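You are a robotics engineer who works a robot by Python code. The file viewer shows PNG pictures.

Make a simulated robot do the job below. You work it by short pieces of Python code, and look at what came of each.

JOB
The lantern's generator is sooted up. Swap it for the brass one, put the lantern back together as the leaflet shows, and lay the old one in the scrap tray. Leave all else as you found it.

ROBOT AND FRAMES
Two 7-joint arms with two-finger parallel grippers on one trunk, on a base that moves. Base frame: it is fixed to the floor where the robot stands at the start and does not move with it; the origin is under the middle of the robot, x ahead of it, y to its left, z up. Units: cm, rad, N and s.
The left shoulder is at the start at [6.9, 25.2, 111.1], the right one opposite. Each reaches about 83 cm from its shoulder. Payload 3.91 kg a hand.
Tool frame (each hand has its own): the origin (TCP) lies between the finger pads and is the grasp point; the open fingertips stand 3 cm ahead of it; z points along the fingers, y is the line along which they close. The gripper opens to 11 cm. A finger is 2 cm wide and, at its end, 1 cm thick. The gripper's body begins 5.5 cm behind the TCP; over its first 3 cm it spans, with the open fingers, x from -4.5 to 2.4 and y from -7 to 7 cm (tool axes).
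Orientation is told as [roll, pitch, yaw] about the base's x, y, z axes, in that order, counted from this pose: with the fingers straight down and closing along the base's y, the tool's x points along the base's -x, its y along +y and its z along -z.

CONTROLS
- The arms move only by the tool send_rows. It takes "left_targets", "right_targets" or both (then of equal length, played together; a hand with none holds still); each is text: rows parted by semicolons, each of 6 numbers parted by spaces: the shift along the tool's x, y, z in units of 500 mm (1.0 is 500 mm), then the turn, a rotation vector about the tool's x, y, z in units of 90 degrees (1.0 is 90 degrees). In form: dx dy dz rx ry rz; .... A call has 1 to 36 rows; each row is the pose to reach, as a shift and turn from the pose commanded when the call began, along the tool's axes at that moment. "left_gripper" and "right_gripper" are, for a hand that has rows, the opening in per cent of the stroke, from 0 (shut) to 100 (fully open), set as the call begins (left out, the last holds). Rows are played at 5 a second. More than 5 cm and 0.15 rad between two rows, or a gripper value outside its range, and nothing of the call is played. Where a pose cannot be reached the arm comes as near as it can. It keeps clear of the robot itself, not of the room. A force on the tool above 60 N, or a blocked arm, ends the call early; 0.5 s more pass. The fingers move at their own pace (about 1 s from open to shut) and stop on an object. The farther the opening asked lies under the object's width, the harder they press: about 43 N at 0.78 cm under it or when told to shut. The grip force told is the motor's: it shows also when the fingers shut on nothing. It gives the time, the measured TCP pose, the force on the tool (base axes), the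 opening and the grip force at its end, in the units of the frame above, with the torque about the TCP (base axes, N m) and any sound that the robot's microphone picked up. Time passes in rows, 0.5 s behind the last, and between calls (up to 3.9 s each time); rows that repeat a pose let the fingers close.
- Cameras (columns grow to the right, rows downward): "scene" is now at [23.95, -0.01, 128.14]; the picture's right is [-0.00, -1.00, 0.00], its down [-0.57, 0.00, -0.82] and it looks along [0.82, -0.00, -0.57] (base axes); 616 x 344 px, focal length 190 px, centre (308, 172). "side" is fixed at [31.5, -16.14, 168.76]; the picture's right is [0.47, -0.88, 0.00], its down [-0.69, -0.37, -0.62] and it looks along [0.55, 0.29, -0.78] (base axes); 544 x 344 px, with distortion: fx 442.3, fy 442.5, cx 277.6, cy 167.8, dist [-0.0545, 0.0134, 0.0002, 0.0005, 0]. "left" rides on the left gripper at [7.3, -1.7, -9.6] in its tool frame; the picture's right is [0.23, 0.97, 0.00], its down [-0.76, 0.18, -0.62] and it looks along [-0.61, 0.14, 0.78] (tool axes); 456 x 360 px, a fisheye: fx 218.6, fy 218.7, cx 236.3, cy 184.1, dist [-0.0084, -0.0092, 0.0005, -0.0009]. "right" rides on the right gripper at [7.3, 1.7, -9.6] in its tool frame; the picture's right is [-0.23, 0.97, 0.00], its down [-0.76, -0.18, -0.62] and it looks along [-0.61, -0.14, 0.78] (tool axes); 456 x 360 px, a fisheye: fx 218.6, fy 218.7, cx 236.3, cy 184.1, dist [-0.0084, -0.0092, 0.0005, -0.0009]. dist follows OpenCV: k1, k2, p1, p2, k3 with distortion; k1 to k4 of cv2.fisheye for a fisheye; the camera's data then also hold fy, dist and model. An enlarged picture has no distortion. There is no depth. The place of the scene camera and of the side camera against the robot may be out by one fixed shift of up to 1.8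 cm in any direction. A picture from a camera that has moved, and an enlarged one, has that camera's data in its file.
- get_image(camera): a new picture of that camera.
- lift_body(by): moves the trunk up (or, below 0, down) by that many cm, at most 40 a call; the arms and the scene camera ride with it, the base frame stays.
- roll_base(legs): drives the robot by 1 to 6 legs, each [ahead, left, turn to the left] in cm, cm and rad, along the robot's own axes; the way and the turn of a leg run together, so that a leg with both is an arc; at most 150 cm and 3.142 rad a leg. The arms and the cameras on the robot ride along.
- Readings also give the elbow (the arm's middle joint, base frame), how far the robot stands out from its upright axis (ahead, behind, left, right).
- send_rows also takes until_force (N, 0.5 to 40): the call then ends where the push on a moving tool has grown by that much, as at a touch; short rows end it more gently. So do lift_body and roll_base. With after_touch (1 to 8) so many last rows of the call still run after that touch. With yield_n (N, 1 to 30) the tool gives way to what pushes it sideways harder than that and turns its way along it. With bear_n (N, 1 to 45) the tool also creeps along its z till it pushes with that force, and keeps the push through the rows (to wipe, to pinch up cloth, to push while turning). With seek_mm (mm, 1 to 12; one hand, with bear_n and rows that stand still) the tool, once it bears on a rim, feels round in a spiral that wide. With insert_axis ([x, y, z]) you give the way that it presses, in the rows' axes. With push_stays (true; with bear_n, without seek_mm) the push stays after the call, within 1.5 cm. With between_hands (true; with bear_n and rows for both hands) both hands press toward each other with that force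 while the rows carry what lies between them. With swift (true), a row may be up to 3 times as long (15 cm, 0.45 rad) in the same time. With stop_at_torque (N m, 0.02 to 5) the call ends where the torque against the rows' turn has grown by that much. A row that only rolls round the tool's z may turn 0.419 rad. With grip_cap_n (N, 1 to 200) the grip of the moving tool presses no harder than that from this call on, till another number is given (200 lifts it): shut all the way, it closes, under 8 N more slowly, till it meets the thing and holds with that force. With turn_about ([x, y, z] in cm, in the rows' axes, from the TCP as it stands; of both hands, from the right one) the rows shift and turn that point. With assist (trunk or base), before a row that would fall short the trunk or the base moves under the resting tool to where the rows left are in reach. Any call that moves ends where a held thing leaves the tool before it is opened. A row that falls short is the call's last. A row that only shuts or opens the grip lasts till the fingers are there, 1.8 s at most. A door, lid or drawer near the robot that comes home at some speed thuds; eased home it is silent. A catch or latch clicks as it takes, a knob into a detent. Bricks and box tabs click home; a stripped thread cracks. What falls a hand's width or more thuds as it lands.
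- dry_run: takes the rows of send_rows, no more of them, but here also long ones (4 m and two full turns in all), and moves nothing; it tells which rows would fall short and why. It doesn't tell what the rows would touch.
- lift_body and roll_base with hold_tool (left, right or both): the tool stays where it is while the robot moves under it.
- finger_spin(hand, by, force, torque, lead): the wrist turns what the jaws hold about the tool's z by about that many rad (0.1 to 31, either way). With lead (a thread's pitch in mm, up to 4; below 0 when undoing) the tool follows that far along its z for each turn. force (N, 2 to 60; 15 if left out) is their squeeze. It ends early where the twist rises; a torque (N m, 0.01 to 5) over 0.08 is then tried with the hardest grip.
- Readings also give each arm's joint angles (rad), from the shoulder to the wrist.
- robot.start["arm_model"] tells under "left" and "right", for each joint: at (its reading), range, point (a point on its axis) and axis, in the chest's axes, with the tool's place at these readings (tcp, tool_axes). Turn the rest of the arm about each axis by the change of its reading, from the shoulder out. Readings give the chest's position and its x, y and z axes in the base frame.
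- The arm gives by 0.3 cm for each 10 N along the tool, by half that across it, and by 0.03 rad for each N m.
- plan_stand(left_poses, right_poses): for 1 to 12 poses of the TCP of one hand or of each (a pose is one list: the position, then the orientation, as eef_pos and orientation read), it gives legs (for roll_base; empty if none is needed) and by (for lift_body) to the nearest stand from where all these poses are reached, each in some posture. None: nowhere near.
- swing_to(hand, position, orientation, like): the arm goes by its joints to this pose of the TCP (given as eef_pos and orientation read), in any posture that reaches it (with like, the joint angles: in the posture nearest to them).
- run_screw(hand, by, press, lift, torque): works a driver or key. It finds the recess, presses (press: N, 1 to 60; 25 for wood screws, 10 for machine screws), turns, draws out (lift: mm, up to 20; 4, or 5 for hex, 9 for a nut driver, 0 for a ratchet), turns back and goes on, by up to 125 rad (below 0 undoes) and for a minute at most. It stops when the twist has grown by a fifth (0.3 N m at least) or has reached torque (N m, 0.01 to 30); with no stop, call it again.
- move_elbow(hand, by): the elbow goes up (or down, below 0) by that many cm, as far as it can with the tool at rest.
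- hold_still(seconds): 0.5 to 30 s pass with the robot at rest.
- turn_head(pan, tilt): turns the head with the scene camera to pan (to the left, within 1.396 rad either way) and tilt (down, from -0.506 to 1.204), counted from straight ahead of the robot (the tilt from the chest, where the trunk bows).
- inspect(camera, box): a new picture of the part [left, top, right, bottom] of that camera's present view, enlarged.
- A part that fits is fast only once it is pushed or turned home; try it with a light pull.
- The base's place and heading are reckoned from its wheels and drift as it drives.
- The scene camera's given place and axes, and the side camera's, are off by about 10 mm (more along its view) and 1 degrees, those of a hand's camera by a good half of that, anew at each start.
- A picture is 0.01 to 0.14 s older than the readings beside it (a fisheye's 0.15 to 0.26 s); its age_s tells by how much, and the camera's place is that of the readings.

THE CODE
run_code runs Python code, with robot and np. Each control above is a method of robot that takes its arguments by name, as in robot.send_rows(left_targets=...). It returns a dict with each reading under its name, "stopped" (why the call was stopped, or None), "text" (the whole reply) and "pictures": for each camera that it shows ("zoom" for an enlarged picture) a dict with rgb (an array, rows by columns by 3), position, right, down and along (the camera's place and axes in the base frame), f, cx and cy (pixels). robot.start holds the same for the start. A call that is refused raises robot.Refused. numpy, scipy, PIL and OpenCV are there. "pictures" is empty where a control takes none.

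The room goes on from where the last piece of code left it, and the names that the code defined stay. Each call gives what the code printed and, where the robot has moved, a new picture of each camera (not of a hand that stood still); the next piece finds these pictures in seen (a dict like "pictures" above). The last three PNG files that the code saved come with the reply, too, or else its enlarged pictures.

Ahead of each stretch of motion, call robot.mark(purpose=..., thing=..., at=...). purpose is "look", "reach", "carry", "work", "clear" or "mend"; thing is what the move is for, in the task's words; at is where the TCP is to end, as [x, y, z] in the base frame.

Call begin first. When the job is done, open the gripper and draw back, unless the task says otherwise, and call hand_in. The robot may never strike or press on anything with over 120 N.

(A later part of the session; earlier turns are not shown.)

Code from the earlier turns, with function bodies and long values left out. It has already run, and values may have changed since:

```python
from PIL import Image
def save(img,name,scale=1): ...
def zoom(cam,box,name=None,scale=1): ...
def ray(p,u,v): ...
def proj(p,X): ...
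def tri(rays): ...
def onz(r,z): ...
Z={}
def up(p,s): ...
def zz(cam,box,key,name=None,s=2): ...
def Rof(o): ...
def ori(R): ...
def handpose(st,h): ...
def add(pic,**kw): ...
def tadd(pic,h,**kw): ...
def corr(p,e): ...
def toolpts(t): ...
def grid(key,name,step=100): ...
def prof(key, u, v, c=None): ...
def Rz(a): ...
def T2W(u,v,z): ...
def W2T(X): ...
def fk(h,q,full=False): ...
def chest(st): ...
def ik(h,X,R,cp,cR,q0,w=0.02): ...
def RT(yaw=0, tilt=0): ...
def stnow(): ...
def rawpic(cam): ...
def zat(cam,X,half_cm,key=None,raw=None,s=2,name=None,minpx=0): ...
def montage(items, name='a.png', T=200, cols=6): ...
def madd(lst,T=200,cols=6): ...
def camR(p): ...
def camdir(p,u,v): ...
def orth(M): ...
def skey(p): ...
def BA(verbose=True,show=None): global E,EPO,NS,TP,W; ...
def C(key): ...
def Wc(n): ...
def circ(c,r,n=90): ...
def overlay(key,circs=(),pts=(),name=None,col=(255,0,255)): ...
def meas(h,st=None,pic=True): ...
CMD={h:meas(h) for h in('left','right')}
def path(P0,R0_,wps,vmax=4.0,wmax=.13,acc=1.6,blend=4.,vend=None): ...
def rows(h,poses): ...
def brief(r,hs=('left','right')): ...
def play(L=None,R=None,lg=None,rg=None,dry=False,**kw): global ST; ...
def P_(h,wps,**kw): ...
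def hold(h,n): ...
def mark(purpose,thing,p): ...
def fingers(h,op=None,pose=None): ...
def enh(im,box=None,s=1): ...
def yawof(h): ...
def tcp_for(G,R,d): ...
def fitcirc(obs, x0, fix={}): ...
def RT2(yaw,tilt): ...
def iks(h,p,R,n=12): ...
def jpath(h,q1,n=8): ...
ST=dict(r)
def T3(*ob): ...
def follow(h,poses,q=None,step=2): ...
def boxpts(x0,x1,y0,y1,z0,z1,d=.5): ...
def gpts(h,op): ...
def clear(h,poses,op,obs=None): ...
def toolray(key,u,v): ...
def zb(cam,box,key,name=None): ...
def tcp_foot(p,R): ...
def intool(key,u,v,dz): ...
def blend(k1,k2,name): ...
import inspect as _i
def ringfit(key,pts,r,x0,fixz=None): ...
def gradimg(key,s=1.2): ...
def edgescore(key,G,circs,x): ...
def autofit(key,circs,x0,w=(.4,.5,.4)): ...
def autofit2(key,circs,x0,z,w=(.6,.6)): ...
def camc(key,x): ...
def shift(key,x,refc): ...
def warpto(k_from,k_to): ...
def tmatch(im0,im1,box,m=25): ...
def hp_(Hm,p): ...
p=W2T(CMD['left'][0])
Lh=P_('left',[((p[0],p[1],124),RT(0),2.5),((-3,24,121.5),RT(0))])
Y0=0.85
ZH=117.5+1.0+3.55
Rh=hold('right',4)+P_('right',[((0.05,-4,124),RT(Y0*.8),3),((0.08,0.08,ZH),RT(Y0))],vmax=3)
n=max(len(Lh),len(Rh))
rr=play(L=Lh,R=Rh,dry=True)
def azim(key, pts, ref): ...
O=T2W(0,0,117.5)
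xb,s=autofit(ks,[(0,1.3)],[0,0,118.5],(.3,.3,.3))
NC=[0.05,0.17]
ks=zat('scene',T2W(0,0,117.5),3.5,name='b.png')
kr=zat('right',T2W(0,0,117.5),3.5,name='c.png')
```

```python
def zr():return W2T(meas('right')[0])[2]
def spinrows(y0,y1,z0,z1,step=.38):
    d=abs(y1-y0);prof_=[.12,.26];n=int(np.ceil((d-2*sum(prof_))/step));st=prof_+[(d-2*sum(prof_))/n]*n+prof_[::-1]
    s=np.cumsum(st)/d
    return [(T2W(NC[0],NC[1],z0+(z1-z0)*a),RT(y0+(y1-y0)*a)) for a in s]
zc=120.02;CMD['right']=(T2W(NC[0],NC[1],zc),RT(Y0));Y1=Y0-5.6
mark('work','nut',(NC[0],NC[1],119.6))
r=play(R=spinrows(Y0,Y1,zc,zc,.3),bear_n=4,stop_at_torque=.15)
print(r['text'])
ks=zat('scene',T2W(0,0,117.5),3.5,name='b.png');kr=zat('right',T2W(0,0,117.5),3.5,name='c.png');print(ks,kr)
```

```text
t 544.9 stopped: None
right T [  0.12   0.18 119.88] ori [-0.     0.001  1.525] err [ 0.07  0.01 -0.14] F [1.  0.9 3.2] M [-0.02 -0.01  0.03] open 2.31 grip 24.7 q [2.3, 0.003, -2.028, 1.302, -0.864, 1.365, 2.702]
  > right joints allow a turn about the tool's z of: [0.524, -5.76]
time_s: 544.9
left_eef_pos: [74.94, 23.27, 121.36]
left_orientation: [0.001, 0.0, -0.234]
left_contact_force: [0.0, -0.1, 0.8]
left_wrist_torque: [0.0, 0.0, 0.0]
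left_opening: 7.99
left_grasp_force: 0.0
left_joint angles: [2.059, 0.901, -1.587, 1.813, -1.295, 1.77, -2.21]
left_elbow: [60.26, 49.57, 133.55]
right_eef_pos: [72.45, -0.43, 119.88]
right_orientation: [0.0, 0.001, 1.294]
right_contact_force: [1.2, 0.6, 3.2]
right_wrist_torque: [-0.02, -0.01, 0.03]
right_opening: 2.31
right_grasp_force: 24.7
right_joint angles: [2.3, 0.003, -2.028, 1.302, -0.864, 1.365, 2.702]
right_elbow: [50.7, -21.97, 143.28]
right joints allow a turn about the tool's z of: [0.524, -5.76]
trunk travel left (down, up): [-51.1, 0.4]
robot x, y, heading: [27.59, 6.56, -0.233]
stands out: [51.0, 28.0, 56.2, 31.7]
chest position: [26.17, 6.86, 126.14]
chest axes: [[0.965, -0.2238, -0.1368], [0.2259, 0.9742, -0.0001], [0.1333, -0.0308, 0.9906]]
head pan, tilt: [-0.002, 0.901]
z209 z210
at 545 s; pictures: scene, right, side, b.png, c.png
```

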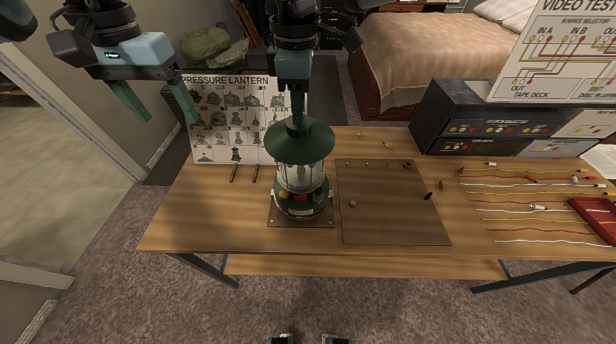

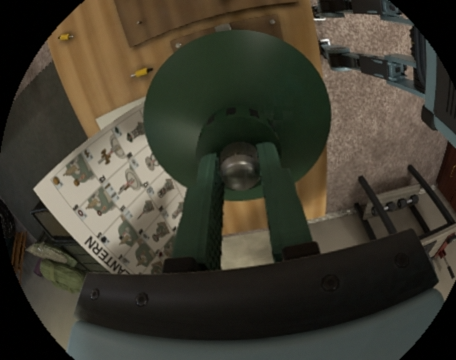

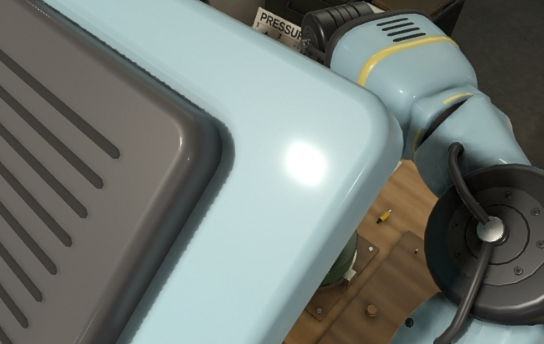

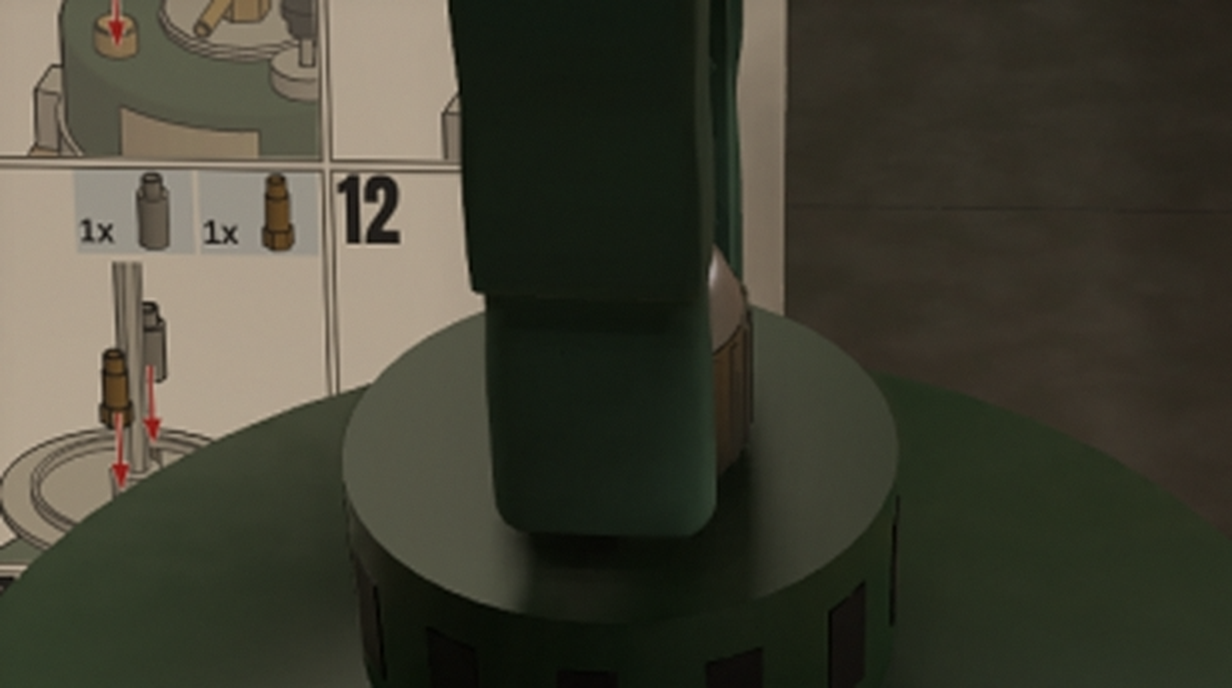

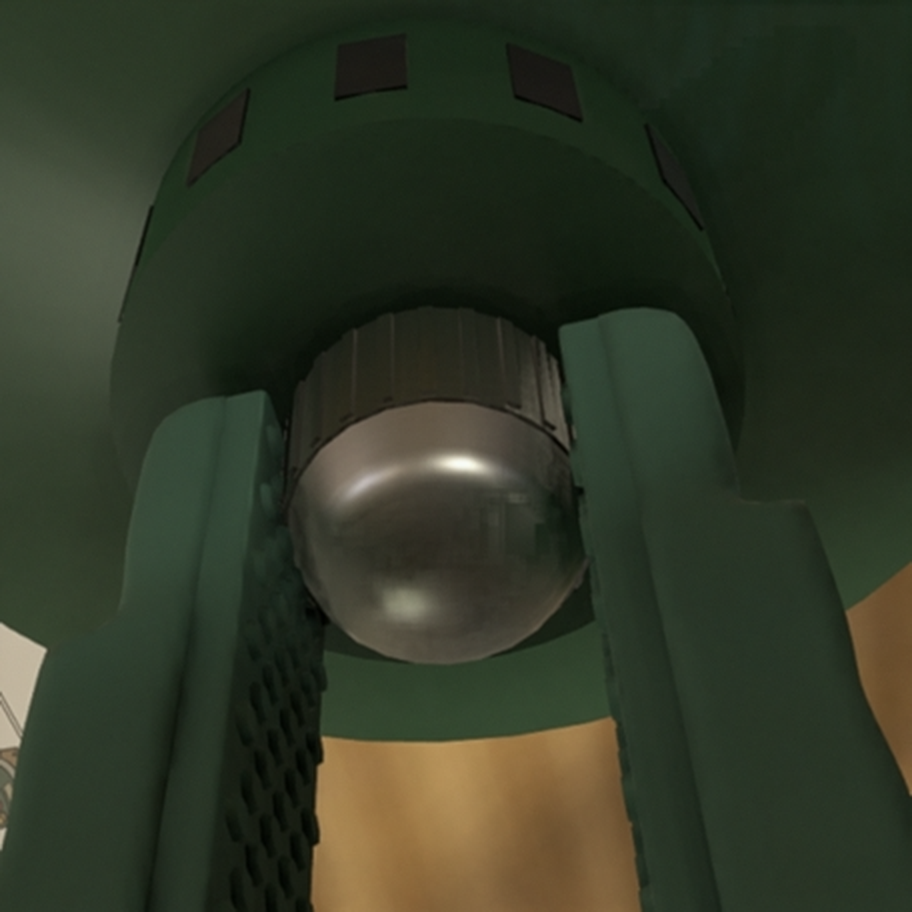

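```python
def back(y_from,zfrom,zto=119.9):
    CMD['right']=(T2W(NC[0],NC[1],zfrom),RT(y_from))
    return play(R=hold('right',2)+spinrows(y_from,Y0,zfrom,zto,.4),rg=33)
def stroke(tq=.15,cap=30,z0=119.9):
    play(R=hold('right',1),rg=0,grip_cap_n=cap)
    return play(R=spinrows(Y0,Y1,z0,z0-.1,.34),stop_at_torque=tq)
r=back(Y1,119.88)
kn1=zat('scene',T2W(0,0,117.5),3.5,name='a.png')
r=stroke()
print(kn1)
```

```text
t 549.3 stopped: None
right T [ -0.12   0.05 119.73] ori [-0.002  0.001  0.851] err [-0.17 -0.12 -0.17] F [-0.5  0.5 -0.5] M [ 0.03 -0.02 -0.01] open 3.71 grip 0.1 q [1.925, 0.072, -1.47, 1.306, -1.393, 1.738, -2.73]
  > right joints allow a turn about the tool's z of: [6.109, -0.175]
t 550.3 stopped: None
right T [ -0.11   0.05 119.73] ori [-0.002  0.003  0.851] err [-0.16 -0.12 -0.17] F [ 0.8 -0.3 -0.1] M [ 0.01 -0.01 -0.04] open 2.35 grip 27.9 q [1.925, 0.072, -1.47, 1.306, -1.393, 1.738, -2.73]
  > right joints allow a turn about the tool's z of: [6.109, -0.175]
t 554.5 stopped: None
right T [  0.09   0.02 119.71] ori [ 0.    -0.001  1.527] err [ 0.04 -0.15 -0.09] F [-0.   0.5  0.1] M [-0.03  0.01  0.04] open 2.32 grip 26.2 q [2.278, 0.012, -2.004, 1.306, -0.895, 1.375, 2.712]
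  > right joints allow a turn about the tool's z of: [0.524, -5.76]
z211
at 554 s; pictures: scene, side, a.png
```

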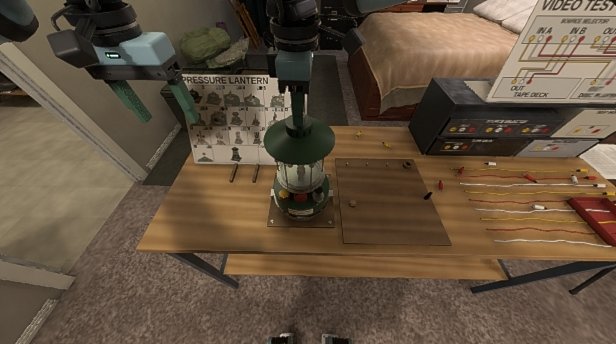

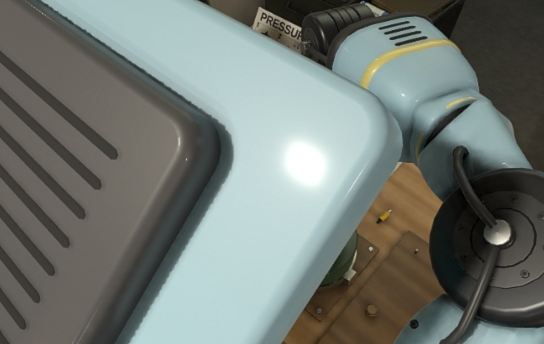

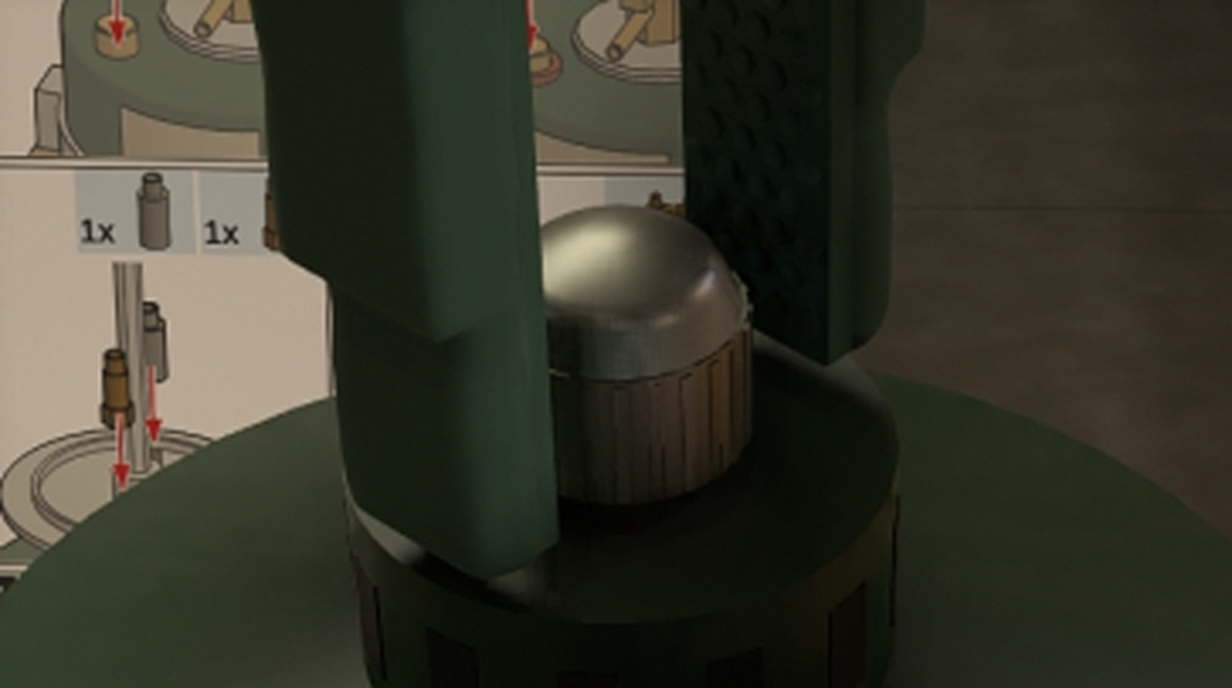

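```python
KN=[kn1]
for i in range(3):
    r=back(Y1,119.8)
    KN.append(zat('scene',T2W(0,0,117.5),3.5))
    r=stroke()
    if r['stopped']:break
ims=[Image.fromarray(Z[k]['rgb'][150:660,480:800]) for k in ['z207']+KN]
M_=Image.new('RGB',(320*len(ims),510))
for i,m in enumerate(ims):M_.paste(m,(320*i,0))
M_.save('a.png')
```

```text
t 558.9 stopped: None
right T [  0.02   0.08 119.8 ] ori [-0.002  0.     0.852] err [-0.03 -0.09 -0.1 ] F [-0.4  0.6 -0.8] M [ 0.02 -0.05 -0.01] open 3.63 grip 0.0 q [1.922, 0.072, -1.47, 1.304, -1.393, 1.738, -2.733]
  > right joints allow a turn about the tool's z of: [6.109, -0.175]
t 559.6 stopped: None
right T [  0.02   0.07 119.79] ori [ 0.    -0.001  0.848] err [-0.03 -0.1  -0.11] F [ 0.7 -0.3  0.3] M [-0.   -0.04 -0.01] open 2.36 grip 27.7 q [1.922, 0.072, -1.47, 1.304, -1.393, 1.738, -2.728]
  > right joints allow a turn about the tool's z of: [6.109, -0.175]
t 563.8 stopped: None
right T [  0.15   0.08 119.62] ori [0.    0.003 1.531] err [ 0.1  -0.09 -0.18] F [ 0.2 -0.4  0.3] M [-0.02 -0.    0.03] open 2.31 grip 24.5 q [2.285, 0.007, -2.007, 1.302, -0.89, 1.379, 2.709]
  > right joints allow a turn about the tool's z of: [0.524, -5.76]
t 568.3 stopped: None
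right T [ -0.04   0.13 119.77] ori [ 0.004 -0.001  0.849] err [-0.09 -0.04 -0.13] F [ 0.4 -0.3  0. ] M [ 0.01 -0.02  0.04] open 3.61 grip 0.1 q [1.918, 0.073, -1.463, 1.307, -1.396, 1.74, -2.728]
  > right joints allow a turn about the tool's z of: [6.109, -0.175]
t 569.3 stopped: None
right T [ -0.04   0.12 119.78] ori [ 0.004 -0.002  0.852] err [-0.09 -0.05 -0.12] F [ 0.6 -0.6  0. ] M [-0.03 -0.03  0.  ] open 2.34 grip 28.1 q [1.918, 0.073, -1.463, 1.307, -1.396, 1.74, -2.73]
  > right joints allow a turn about the tool's z of: [6.109, -0.175]
t 573.5 stopped: None
right T [  0.1    0.05 119.73] ori [-0.002  0.     1.527] err [ 0.05 -0.12 -0.07] F [-0.4 -0.2  1.2] M [-0.01  0.02  0.  ] open 2.3 grip 26.3 q [2.272, 0.016, -1.993, 1.307, -0.906, 1.381, 2.717]
  > right joints allow a turn about the tool's z of: [0.524, -5.76]
t 578.0 stopped: None
right T [ -0.04   0.1  119.6 ] ori [0.004 0.    0.852] err [-0.09 -0.07 -0.3 ] F [ 0.6 -0.6  0.1] M [ 0.   -0.02 -0.01] open 3.64 grip 0.0 q [1.909, 0.072, -1.457, 1.302, -1.403, 1.747, -2.731]
  > right joints allow a turn about the tool's z of: [6.109, -0.175]
t 578.9 stopped: None
right T [ -0.04   0.1  119.6 ] ori [0.004 0.    0.852] err [-0.09 -0.07 -0.3 ] F [ 0.1 -0.5 -0.3] M [ 0.   -0.02 -0.01] open 2.33 grip 27.8 q [1.909, 0.072, -1.457, 1.304, -1.403, 1.747, -2.731]
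  > right joints allow a turn about the tool's z of: [6.109, -0.175]
t 582.0 stopped: stopped in row 13 (right hand): the torque grew by the amount asked; the commanded pose is now the measured one
right T [ -0.02   0.17 119.67] ori [-0.002 -0.002 -2.642] err [-0.07 -0.   -0.13] F [-0.2  0.1  0.1] M [ 0.04 -0.01 -0.11] open 2.3 grip 24.4 q [2.079, 0.07, -1.702, 1.306, -1.185, 1.573, 0.716]
  > right joints allow a turn about the tool's z of: [2.618, -3.665]
  > stopped in row 13 (right hand): the torque grew by the amount asked; the commanded pose is now the measured one
at 582 s; pictures: scene, right, side, a.png
```

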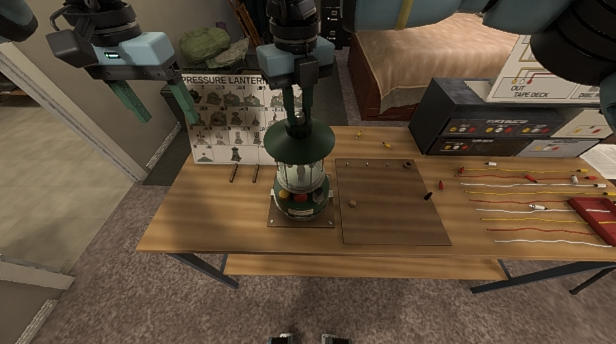

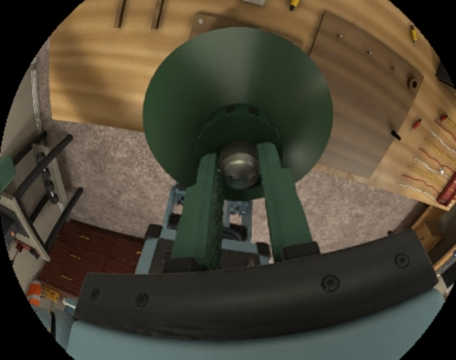

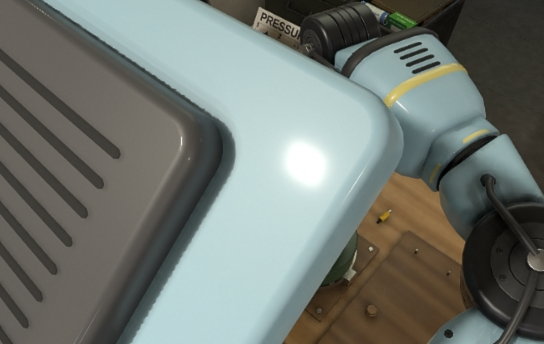

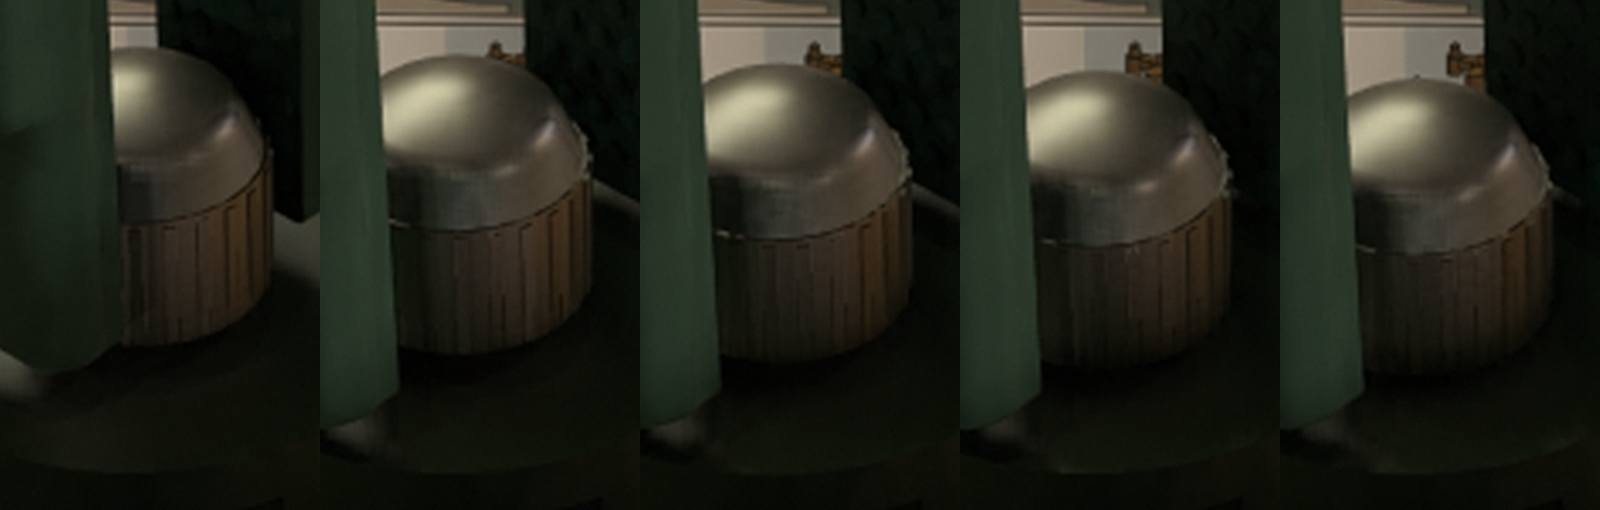

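```python
k0=zb('right',[185,100,290,205],'n0','a.png')
y=yawof('right');print(y)
P0=CMD['right'][0];R0_=CMD['right'][1]
from scipy.spatial.transform import Rotation as Rot
seq=[(P0,R0_@Rot.from_rotvec([0,0,.04*(i+1)]).as_matrix()) for i in range(20)]
r=play(R=seq,stop_at_torque=.14)
print(yawof('right'))
k1=zb('right',[185,100,290,205],'n1','b.png')
```

```text
-2.6432111399825815
t 582.8 stopped: stopped in row 2 (right hand): the torque grew by the amount asked; the commanded pose is now the measured one
right T [ -0.02   0.17 119.67] ori [-0.002 -0.002 -2.66 ] err [-0.03 -0.05 -0.01] F [-0.7  0.5 -0.6] M [ 0.01  0.   -0.1 ] open 2.3 grip 24.3 q [2.079, 0.07, -1.702, 1.306, -1.185, 1.573, 0.733]
  > right joints allow a turn about the tool's z of: [2.618, -3.665]
  > stopped in row 2 (right hand): the torque grew by the amount asked; the commanded pose is now the measured one
-2.661330699752849
at 583 s; pictures: scene, side, a.png, b.png
```

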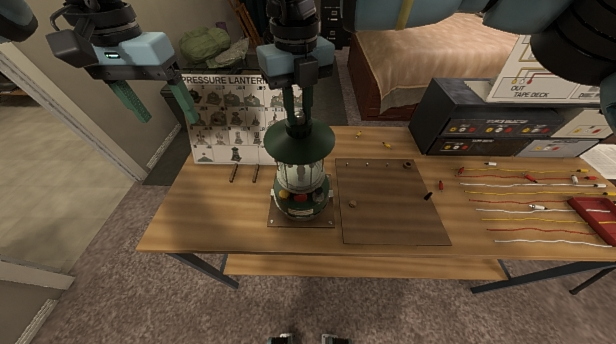

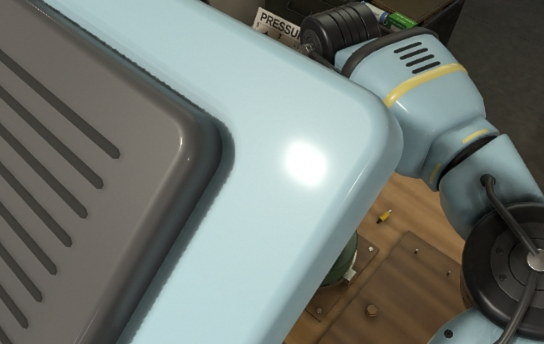

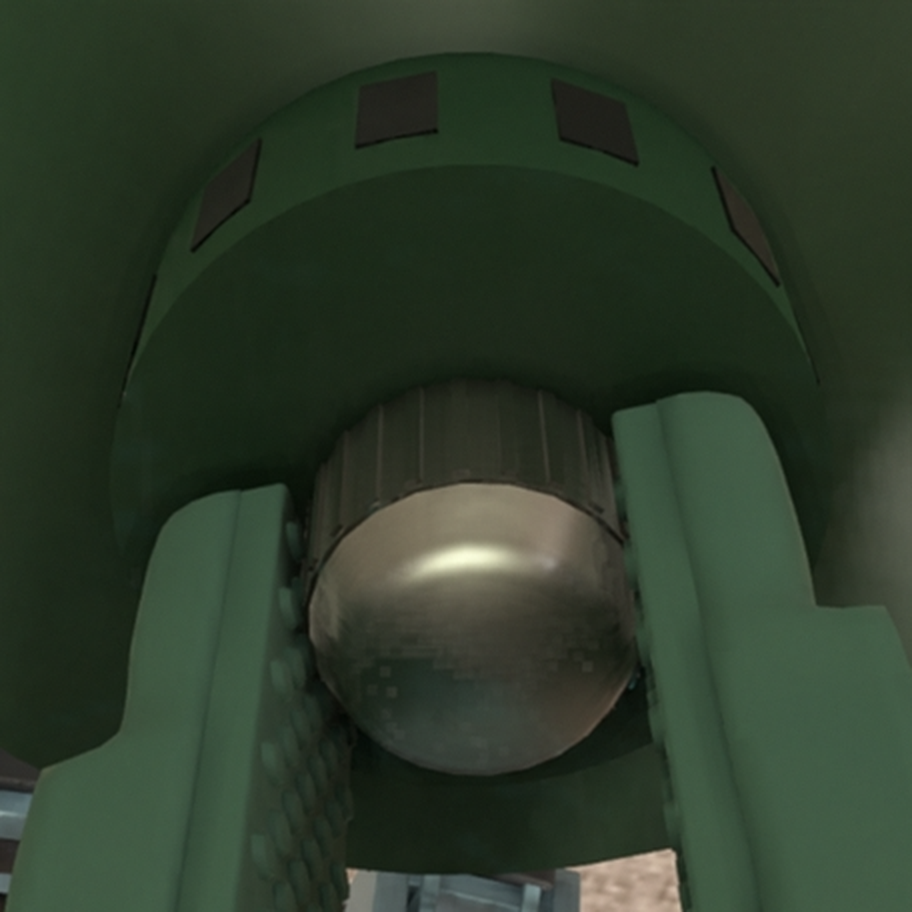

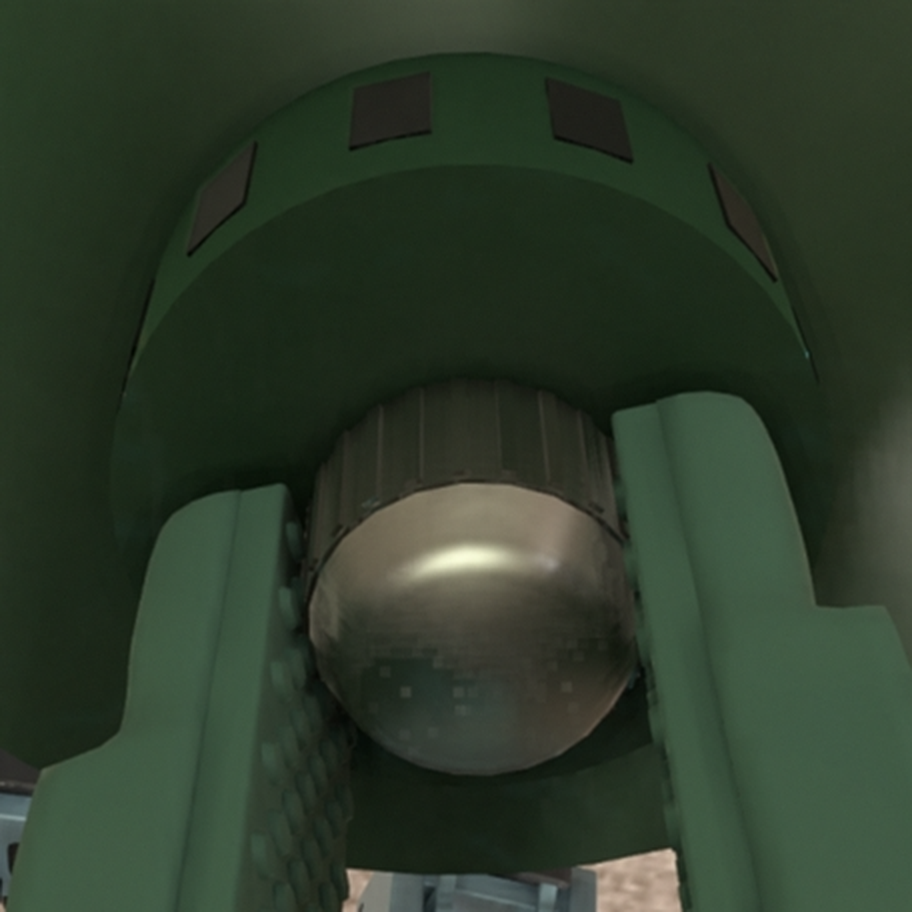

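```python
P0=CMD['right'][0];R0_=CMD['right'][1]
seq=[(P0,R0_@Rot.from_rotvec([0,0,.03*(i+1)]).as_matrix()) for i in range(10)];seq+=[seq[-1]]*2
r=play(R=seq,stop_at_torque=.36)
print(yawof('right'))
k1=zb('right',[185,100,290,205],'n2','b.png');k=zat('scene',T2W(0,0,117.5),3.5,name='a.png')
```

```text
t 586.0 stopped: None
right T [ -0.03   0.16 119.67] ori [-0.001 -0.001 -2.953] err [-0.13  0.01 -0.02] F [-0.2  0.4  0.5] M [0.01 0.   0.1 ] open 2.3 grip 24.6 q [2.096, 0.068, -1.728, 1.306, -1.161, 1.553, 1.019]
  > right joints allow a turn about the tool's z of: [2.269, -4.014]
-2.9613308288933418
at 586 s; pictures: scene, right, side, b.png, a.png
```

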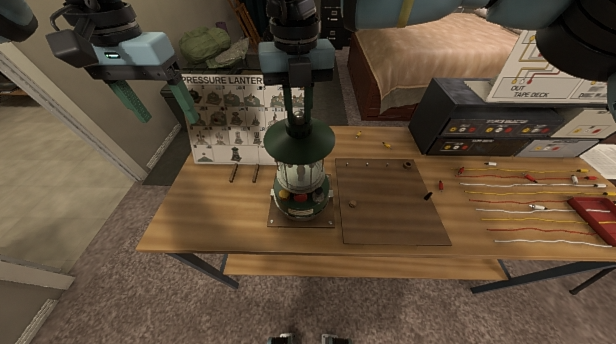

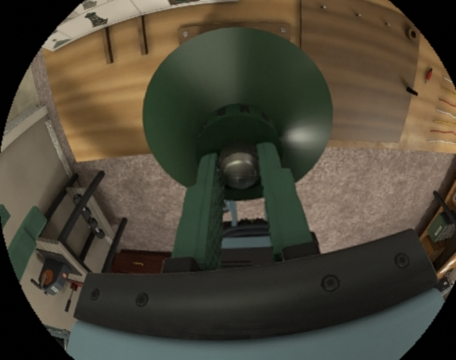

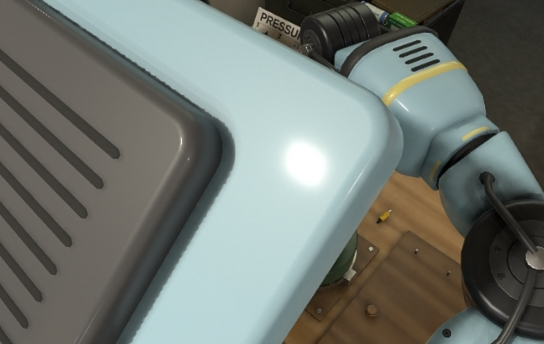

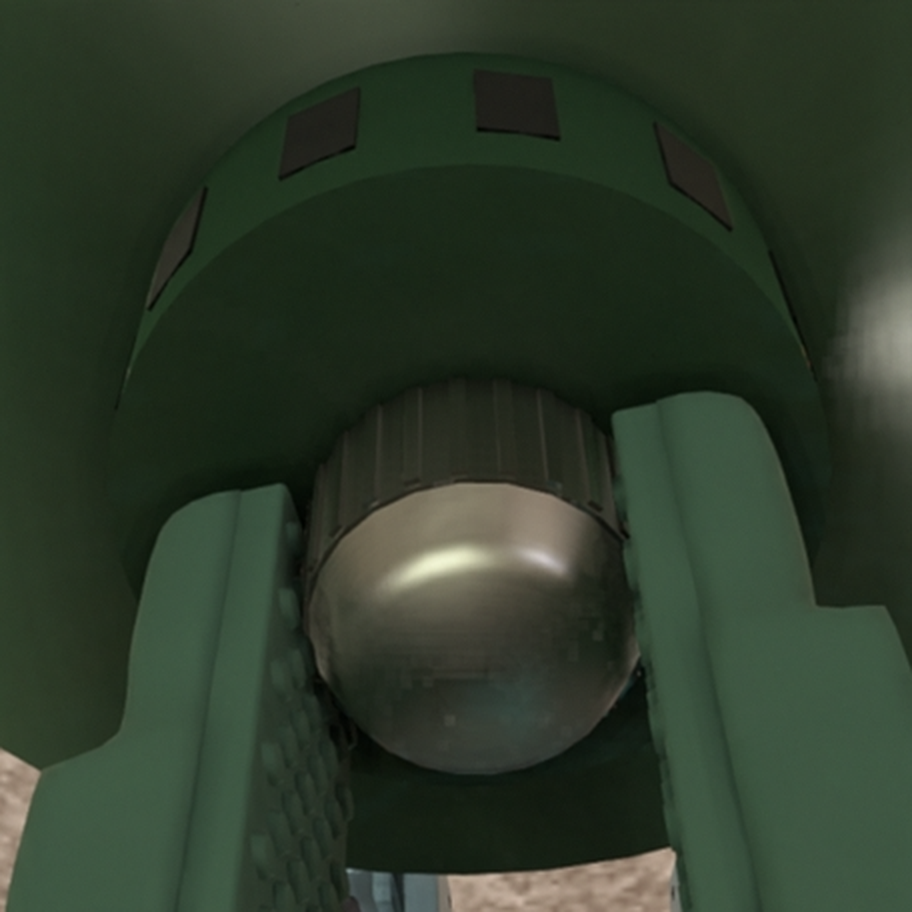

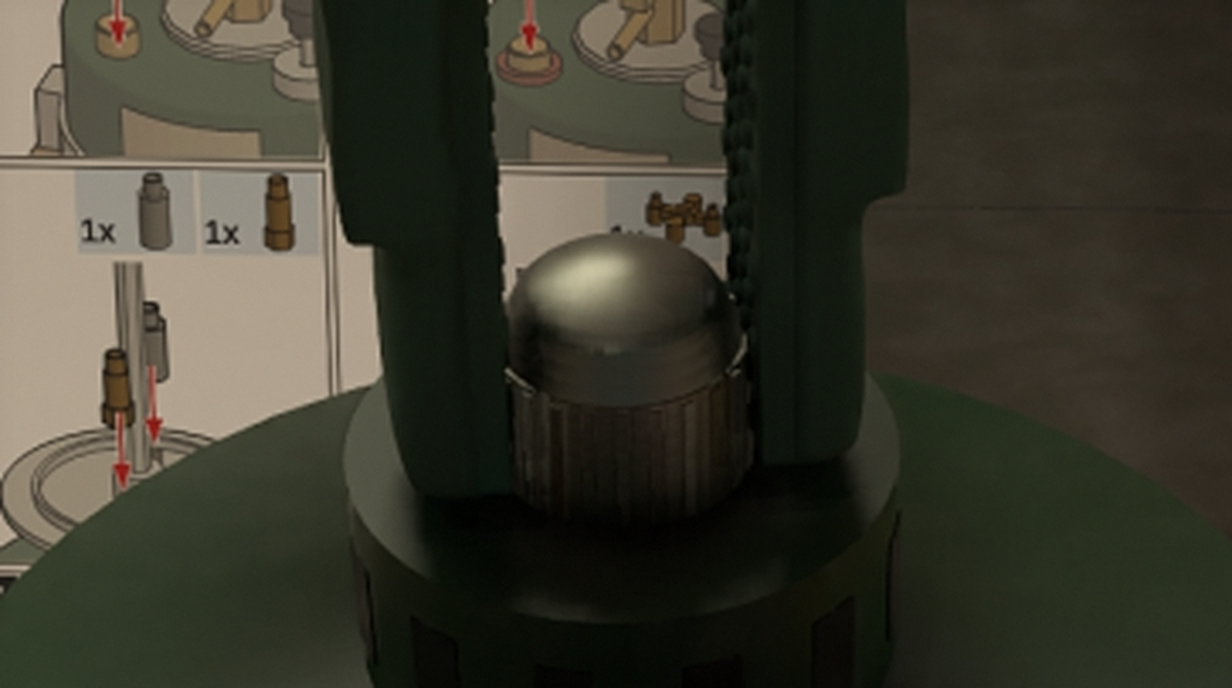

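```python
P0=CMD['right'][0];R0_=CMD['right'][1]
seq=[(P0+np.array([0,0,-.001*(i+1)]),R0_@Rot.from_rotvec([0,0,.075*(i+1)]).as_matrix()) for i in range(22)];seq+=[seq[-1]]*2
r=play(R=seq,stop_at_torque=.17)
print(yawof('right'))
k1=zb('right',[185,100,290,205],'n3','b.png');k=zat('scene',T2W(0,0,117.5),3.5,name='a.png')
```

```text
t 590.4 stopped: stopped in row 11 (right hand): the torque grew by the amount asked; the commanded pose is now the measured one
right T [ -0.03   0.18 119.66] ori [-0.003 -0.002  2.571] err [-0.13  0.03 -0.01] F [0.4 0.1 0.8] M [ 0.05 -0.02 -0.14] open 2.33 grip 24.0 q [2.149, 0.059, -1.803, 1.309, -1.093, 1.499, 1.756]
  > right joints allow a turn about the tool's z of: [1.571, -4.712]
  > stopped in row 11 (right hand): the torque grew by the amount asked; the commanded pose is now the measured one
2.5704203031578645
at 590 s; pictures: scene, right, side, b.png, a.png
```

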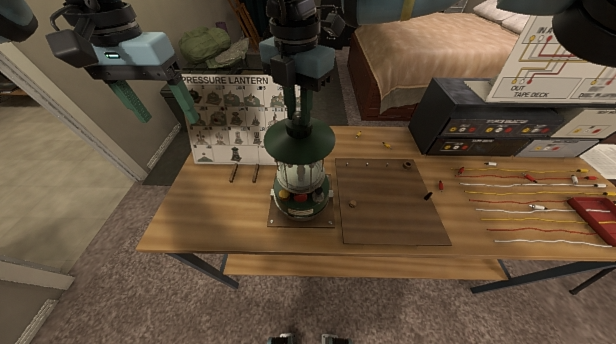

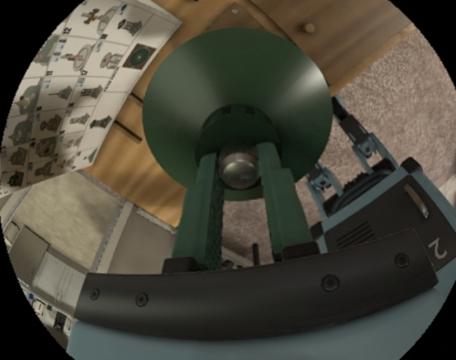

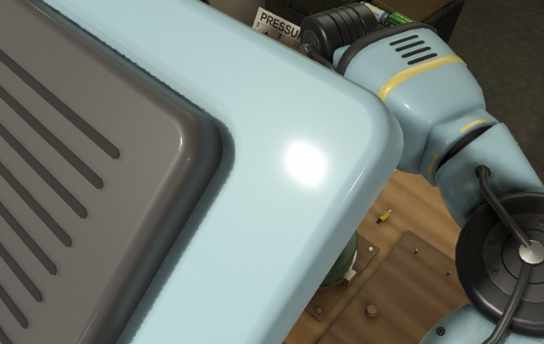

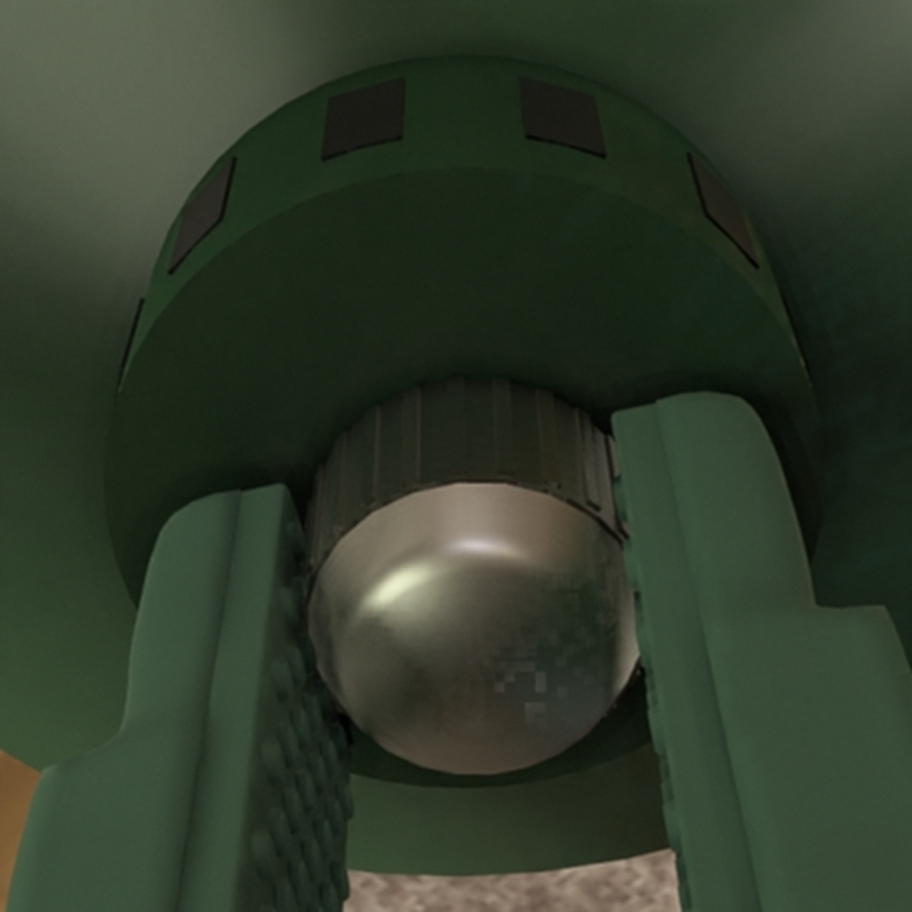

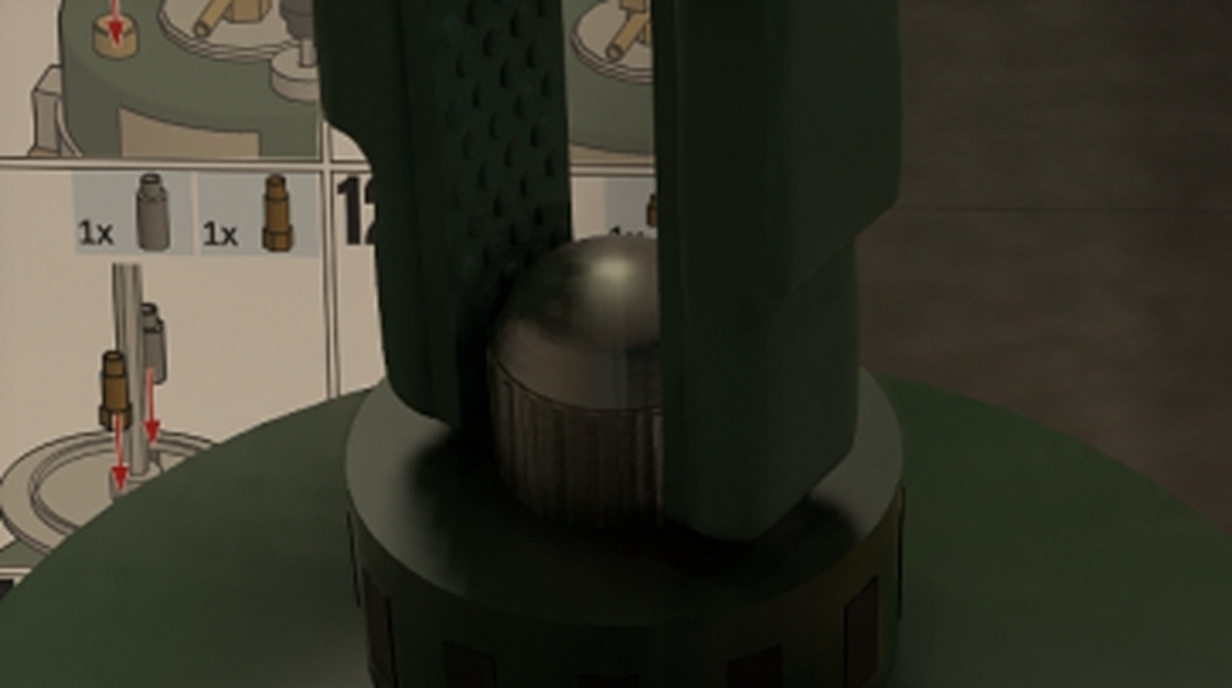

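```python
print('desk leg',W2T(onz(ray(C('g_l9'),628,358),0)),'shelf',W2T(onz(ray(C('g_l9'),835,440),30)),W2T(onz(ray(C('g_l9'),835,440),0)))
kt=zb('scene',[500,150,616,300],'tr0','a.png')
kg=zat('scene',T2W(0.3,-40,88.5),4,name='b.png',minpx=20)
Image.fromarray(Z['g_old2']['rgb']).save('c.png')
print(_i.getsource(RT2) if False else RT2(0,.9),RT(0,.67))
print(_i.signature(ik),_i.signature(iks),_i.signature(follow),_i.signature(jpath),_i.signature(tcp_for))
cp,cR=chest(ST);print(W2T(cp))
print(robot.start['text'][:900])
```

```text
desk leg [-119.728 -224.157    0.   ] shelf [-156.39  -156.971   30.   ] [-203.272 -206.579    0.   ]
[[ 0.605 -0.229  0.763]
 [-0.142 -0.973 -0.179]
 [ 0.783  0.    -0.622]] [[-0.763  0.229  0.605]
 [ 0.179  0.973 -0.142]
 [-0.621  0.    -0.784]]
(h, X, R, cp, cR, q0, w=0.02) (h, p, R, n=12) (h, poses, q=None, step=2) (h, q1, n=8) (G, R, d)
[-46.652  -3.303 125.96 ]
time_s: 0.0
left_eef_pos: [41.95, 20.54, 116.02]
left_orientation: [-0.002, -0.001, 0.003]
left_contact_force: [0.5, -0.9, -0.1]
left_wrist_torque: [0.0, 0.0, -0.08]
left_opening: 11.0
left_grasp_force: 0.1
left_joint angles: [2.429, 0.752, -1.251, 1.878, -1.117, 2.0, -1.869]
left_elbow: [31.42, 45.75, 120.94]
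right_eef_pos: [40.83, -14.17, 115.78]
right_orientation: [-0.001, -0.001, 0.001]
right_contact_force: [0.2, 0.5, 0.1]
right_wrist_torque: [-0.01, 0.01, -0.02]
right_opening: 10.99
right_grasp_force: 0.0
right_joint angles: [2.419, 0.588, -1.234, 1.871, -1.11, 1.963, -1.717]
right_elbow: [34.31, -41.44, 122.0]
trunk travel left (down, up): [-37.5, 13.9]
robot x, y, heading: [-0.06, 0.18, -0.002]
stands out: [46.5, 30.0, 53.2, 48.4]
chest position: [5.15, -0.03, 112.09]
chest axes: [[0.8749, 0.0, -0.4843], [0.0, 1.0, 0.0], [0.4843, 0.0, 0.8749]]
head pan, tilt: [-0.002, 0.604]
at 590 s; pictures: a.png, b.png, c.png
```

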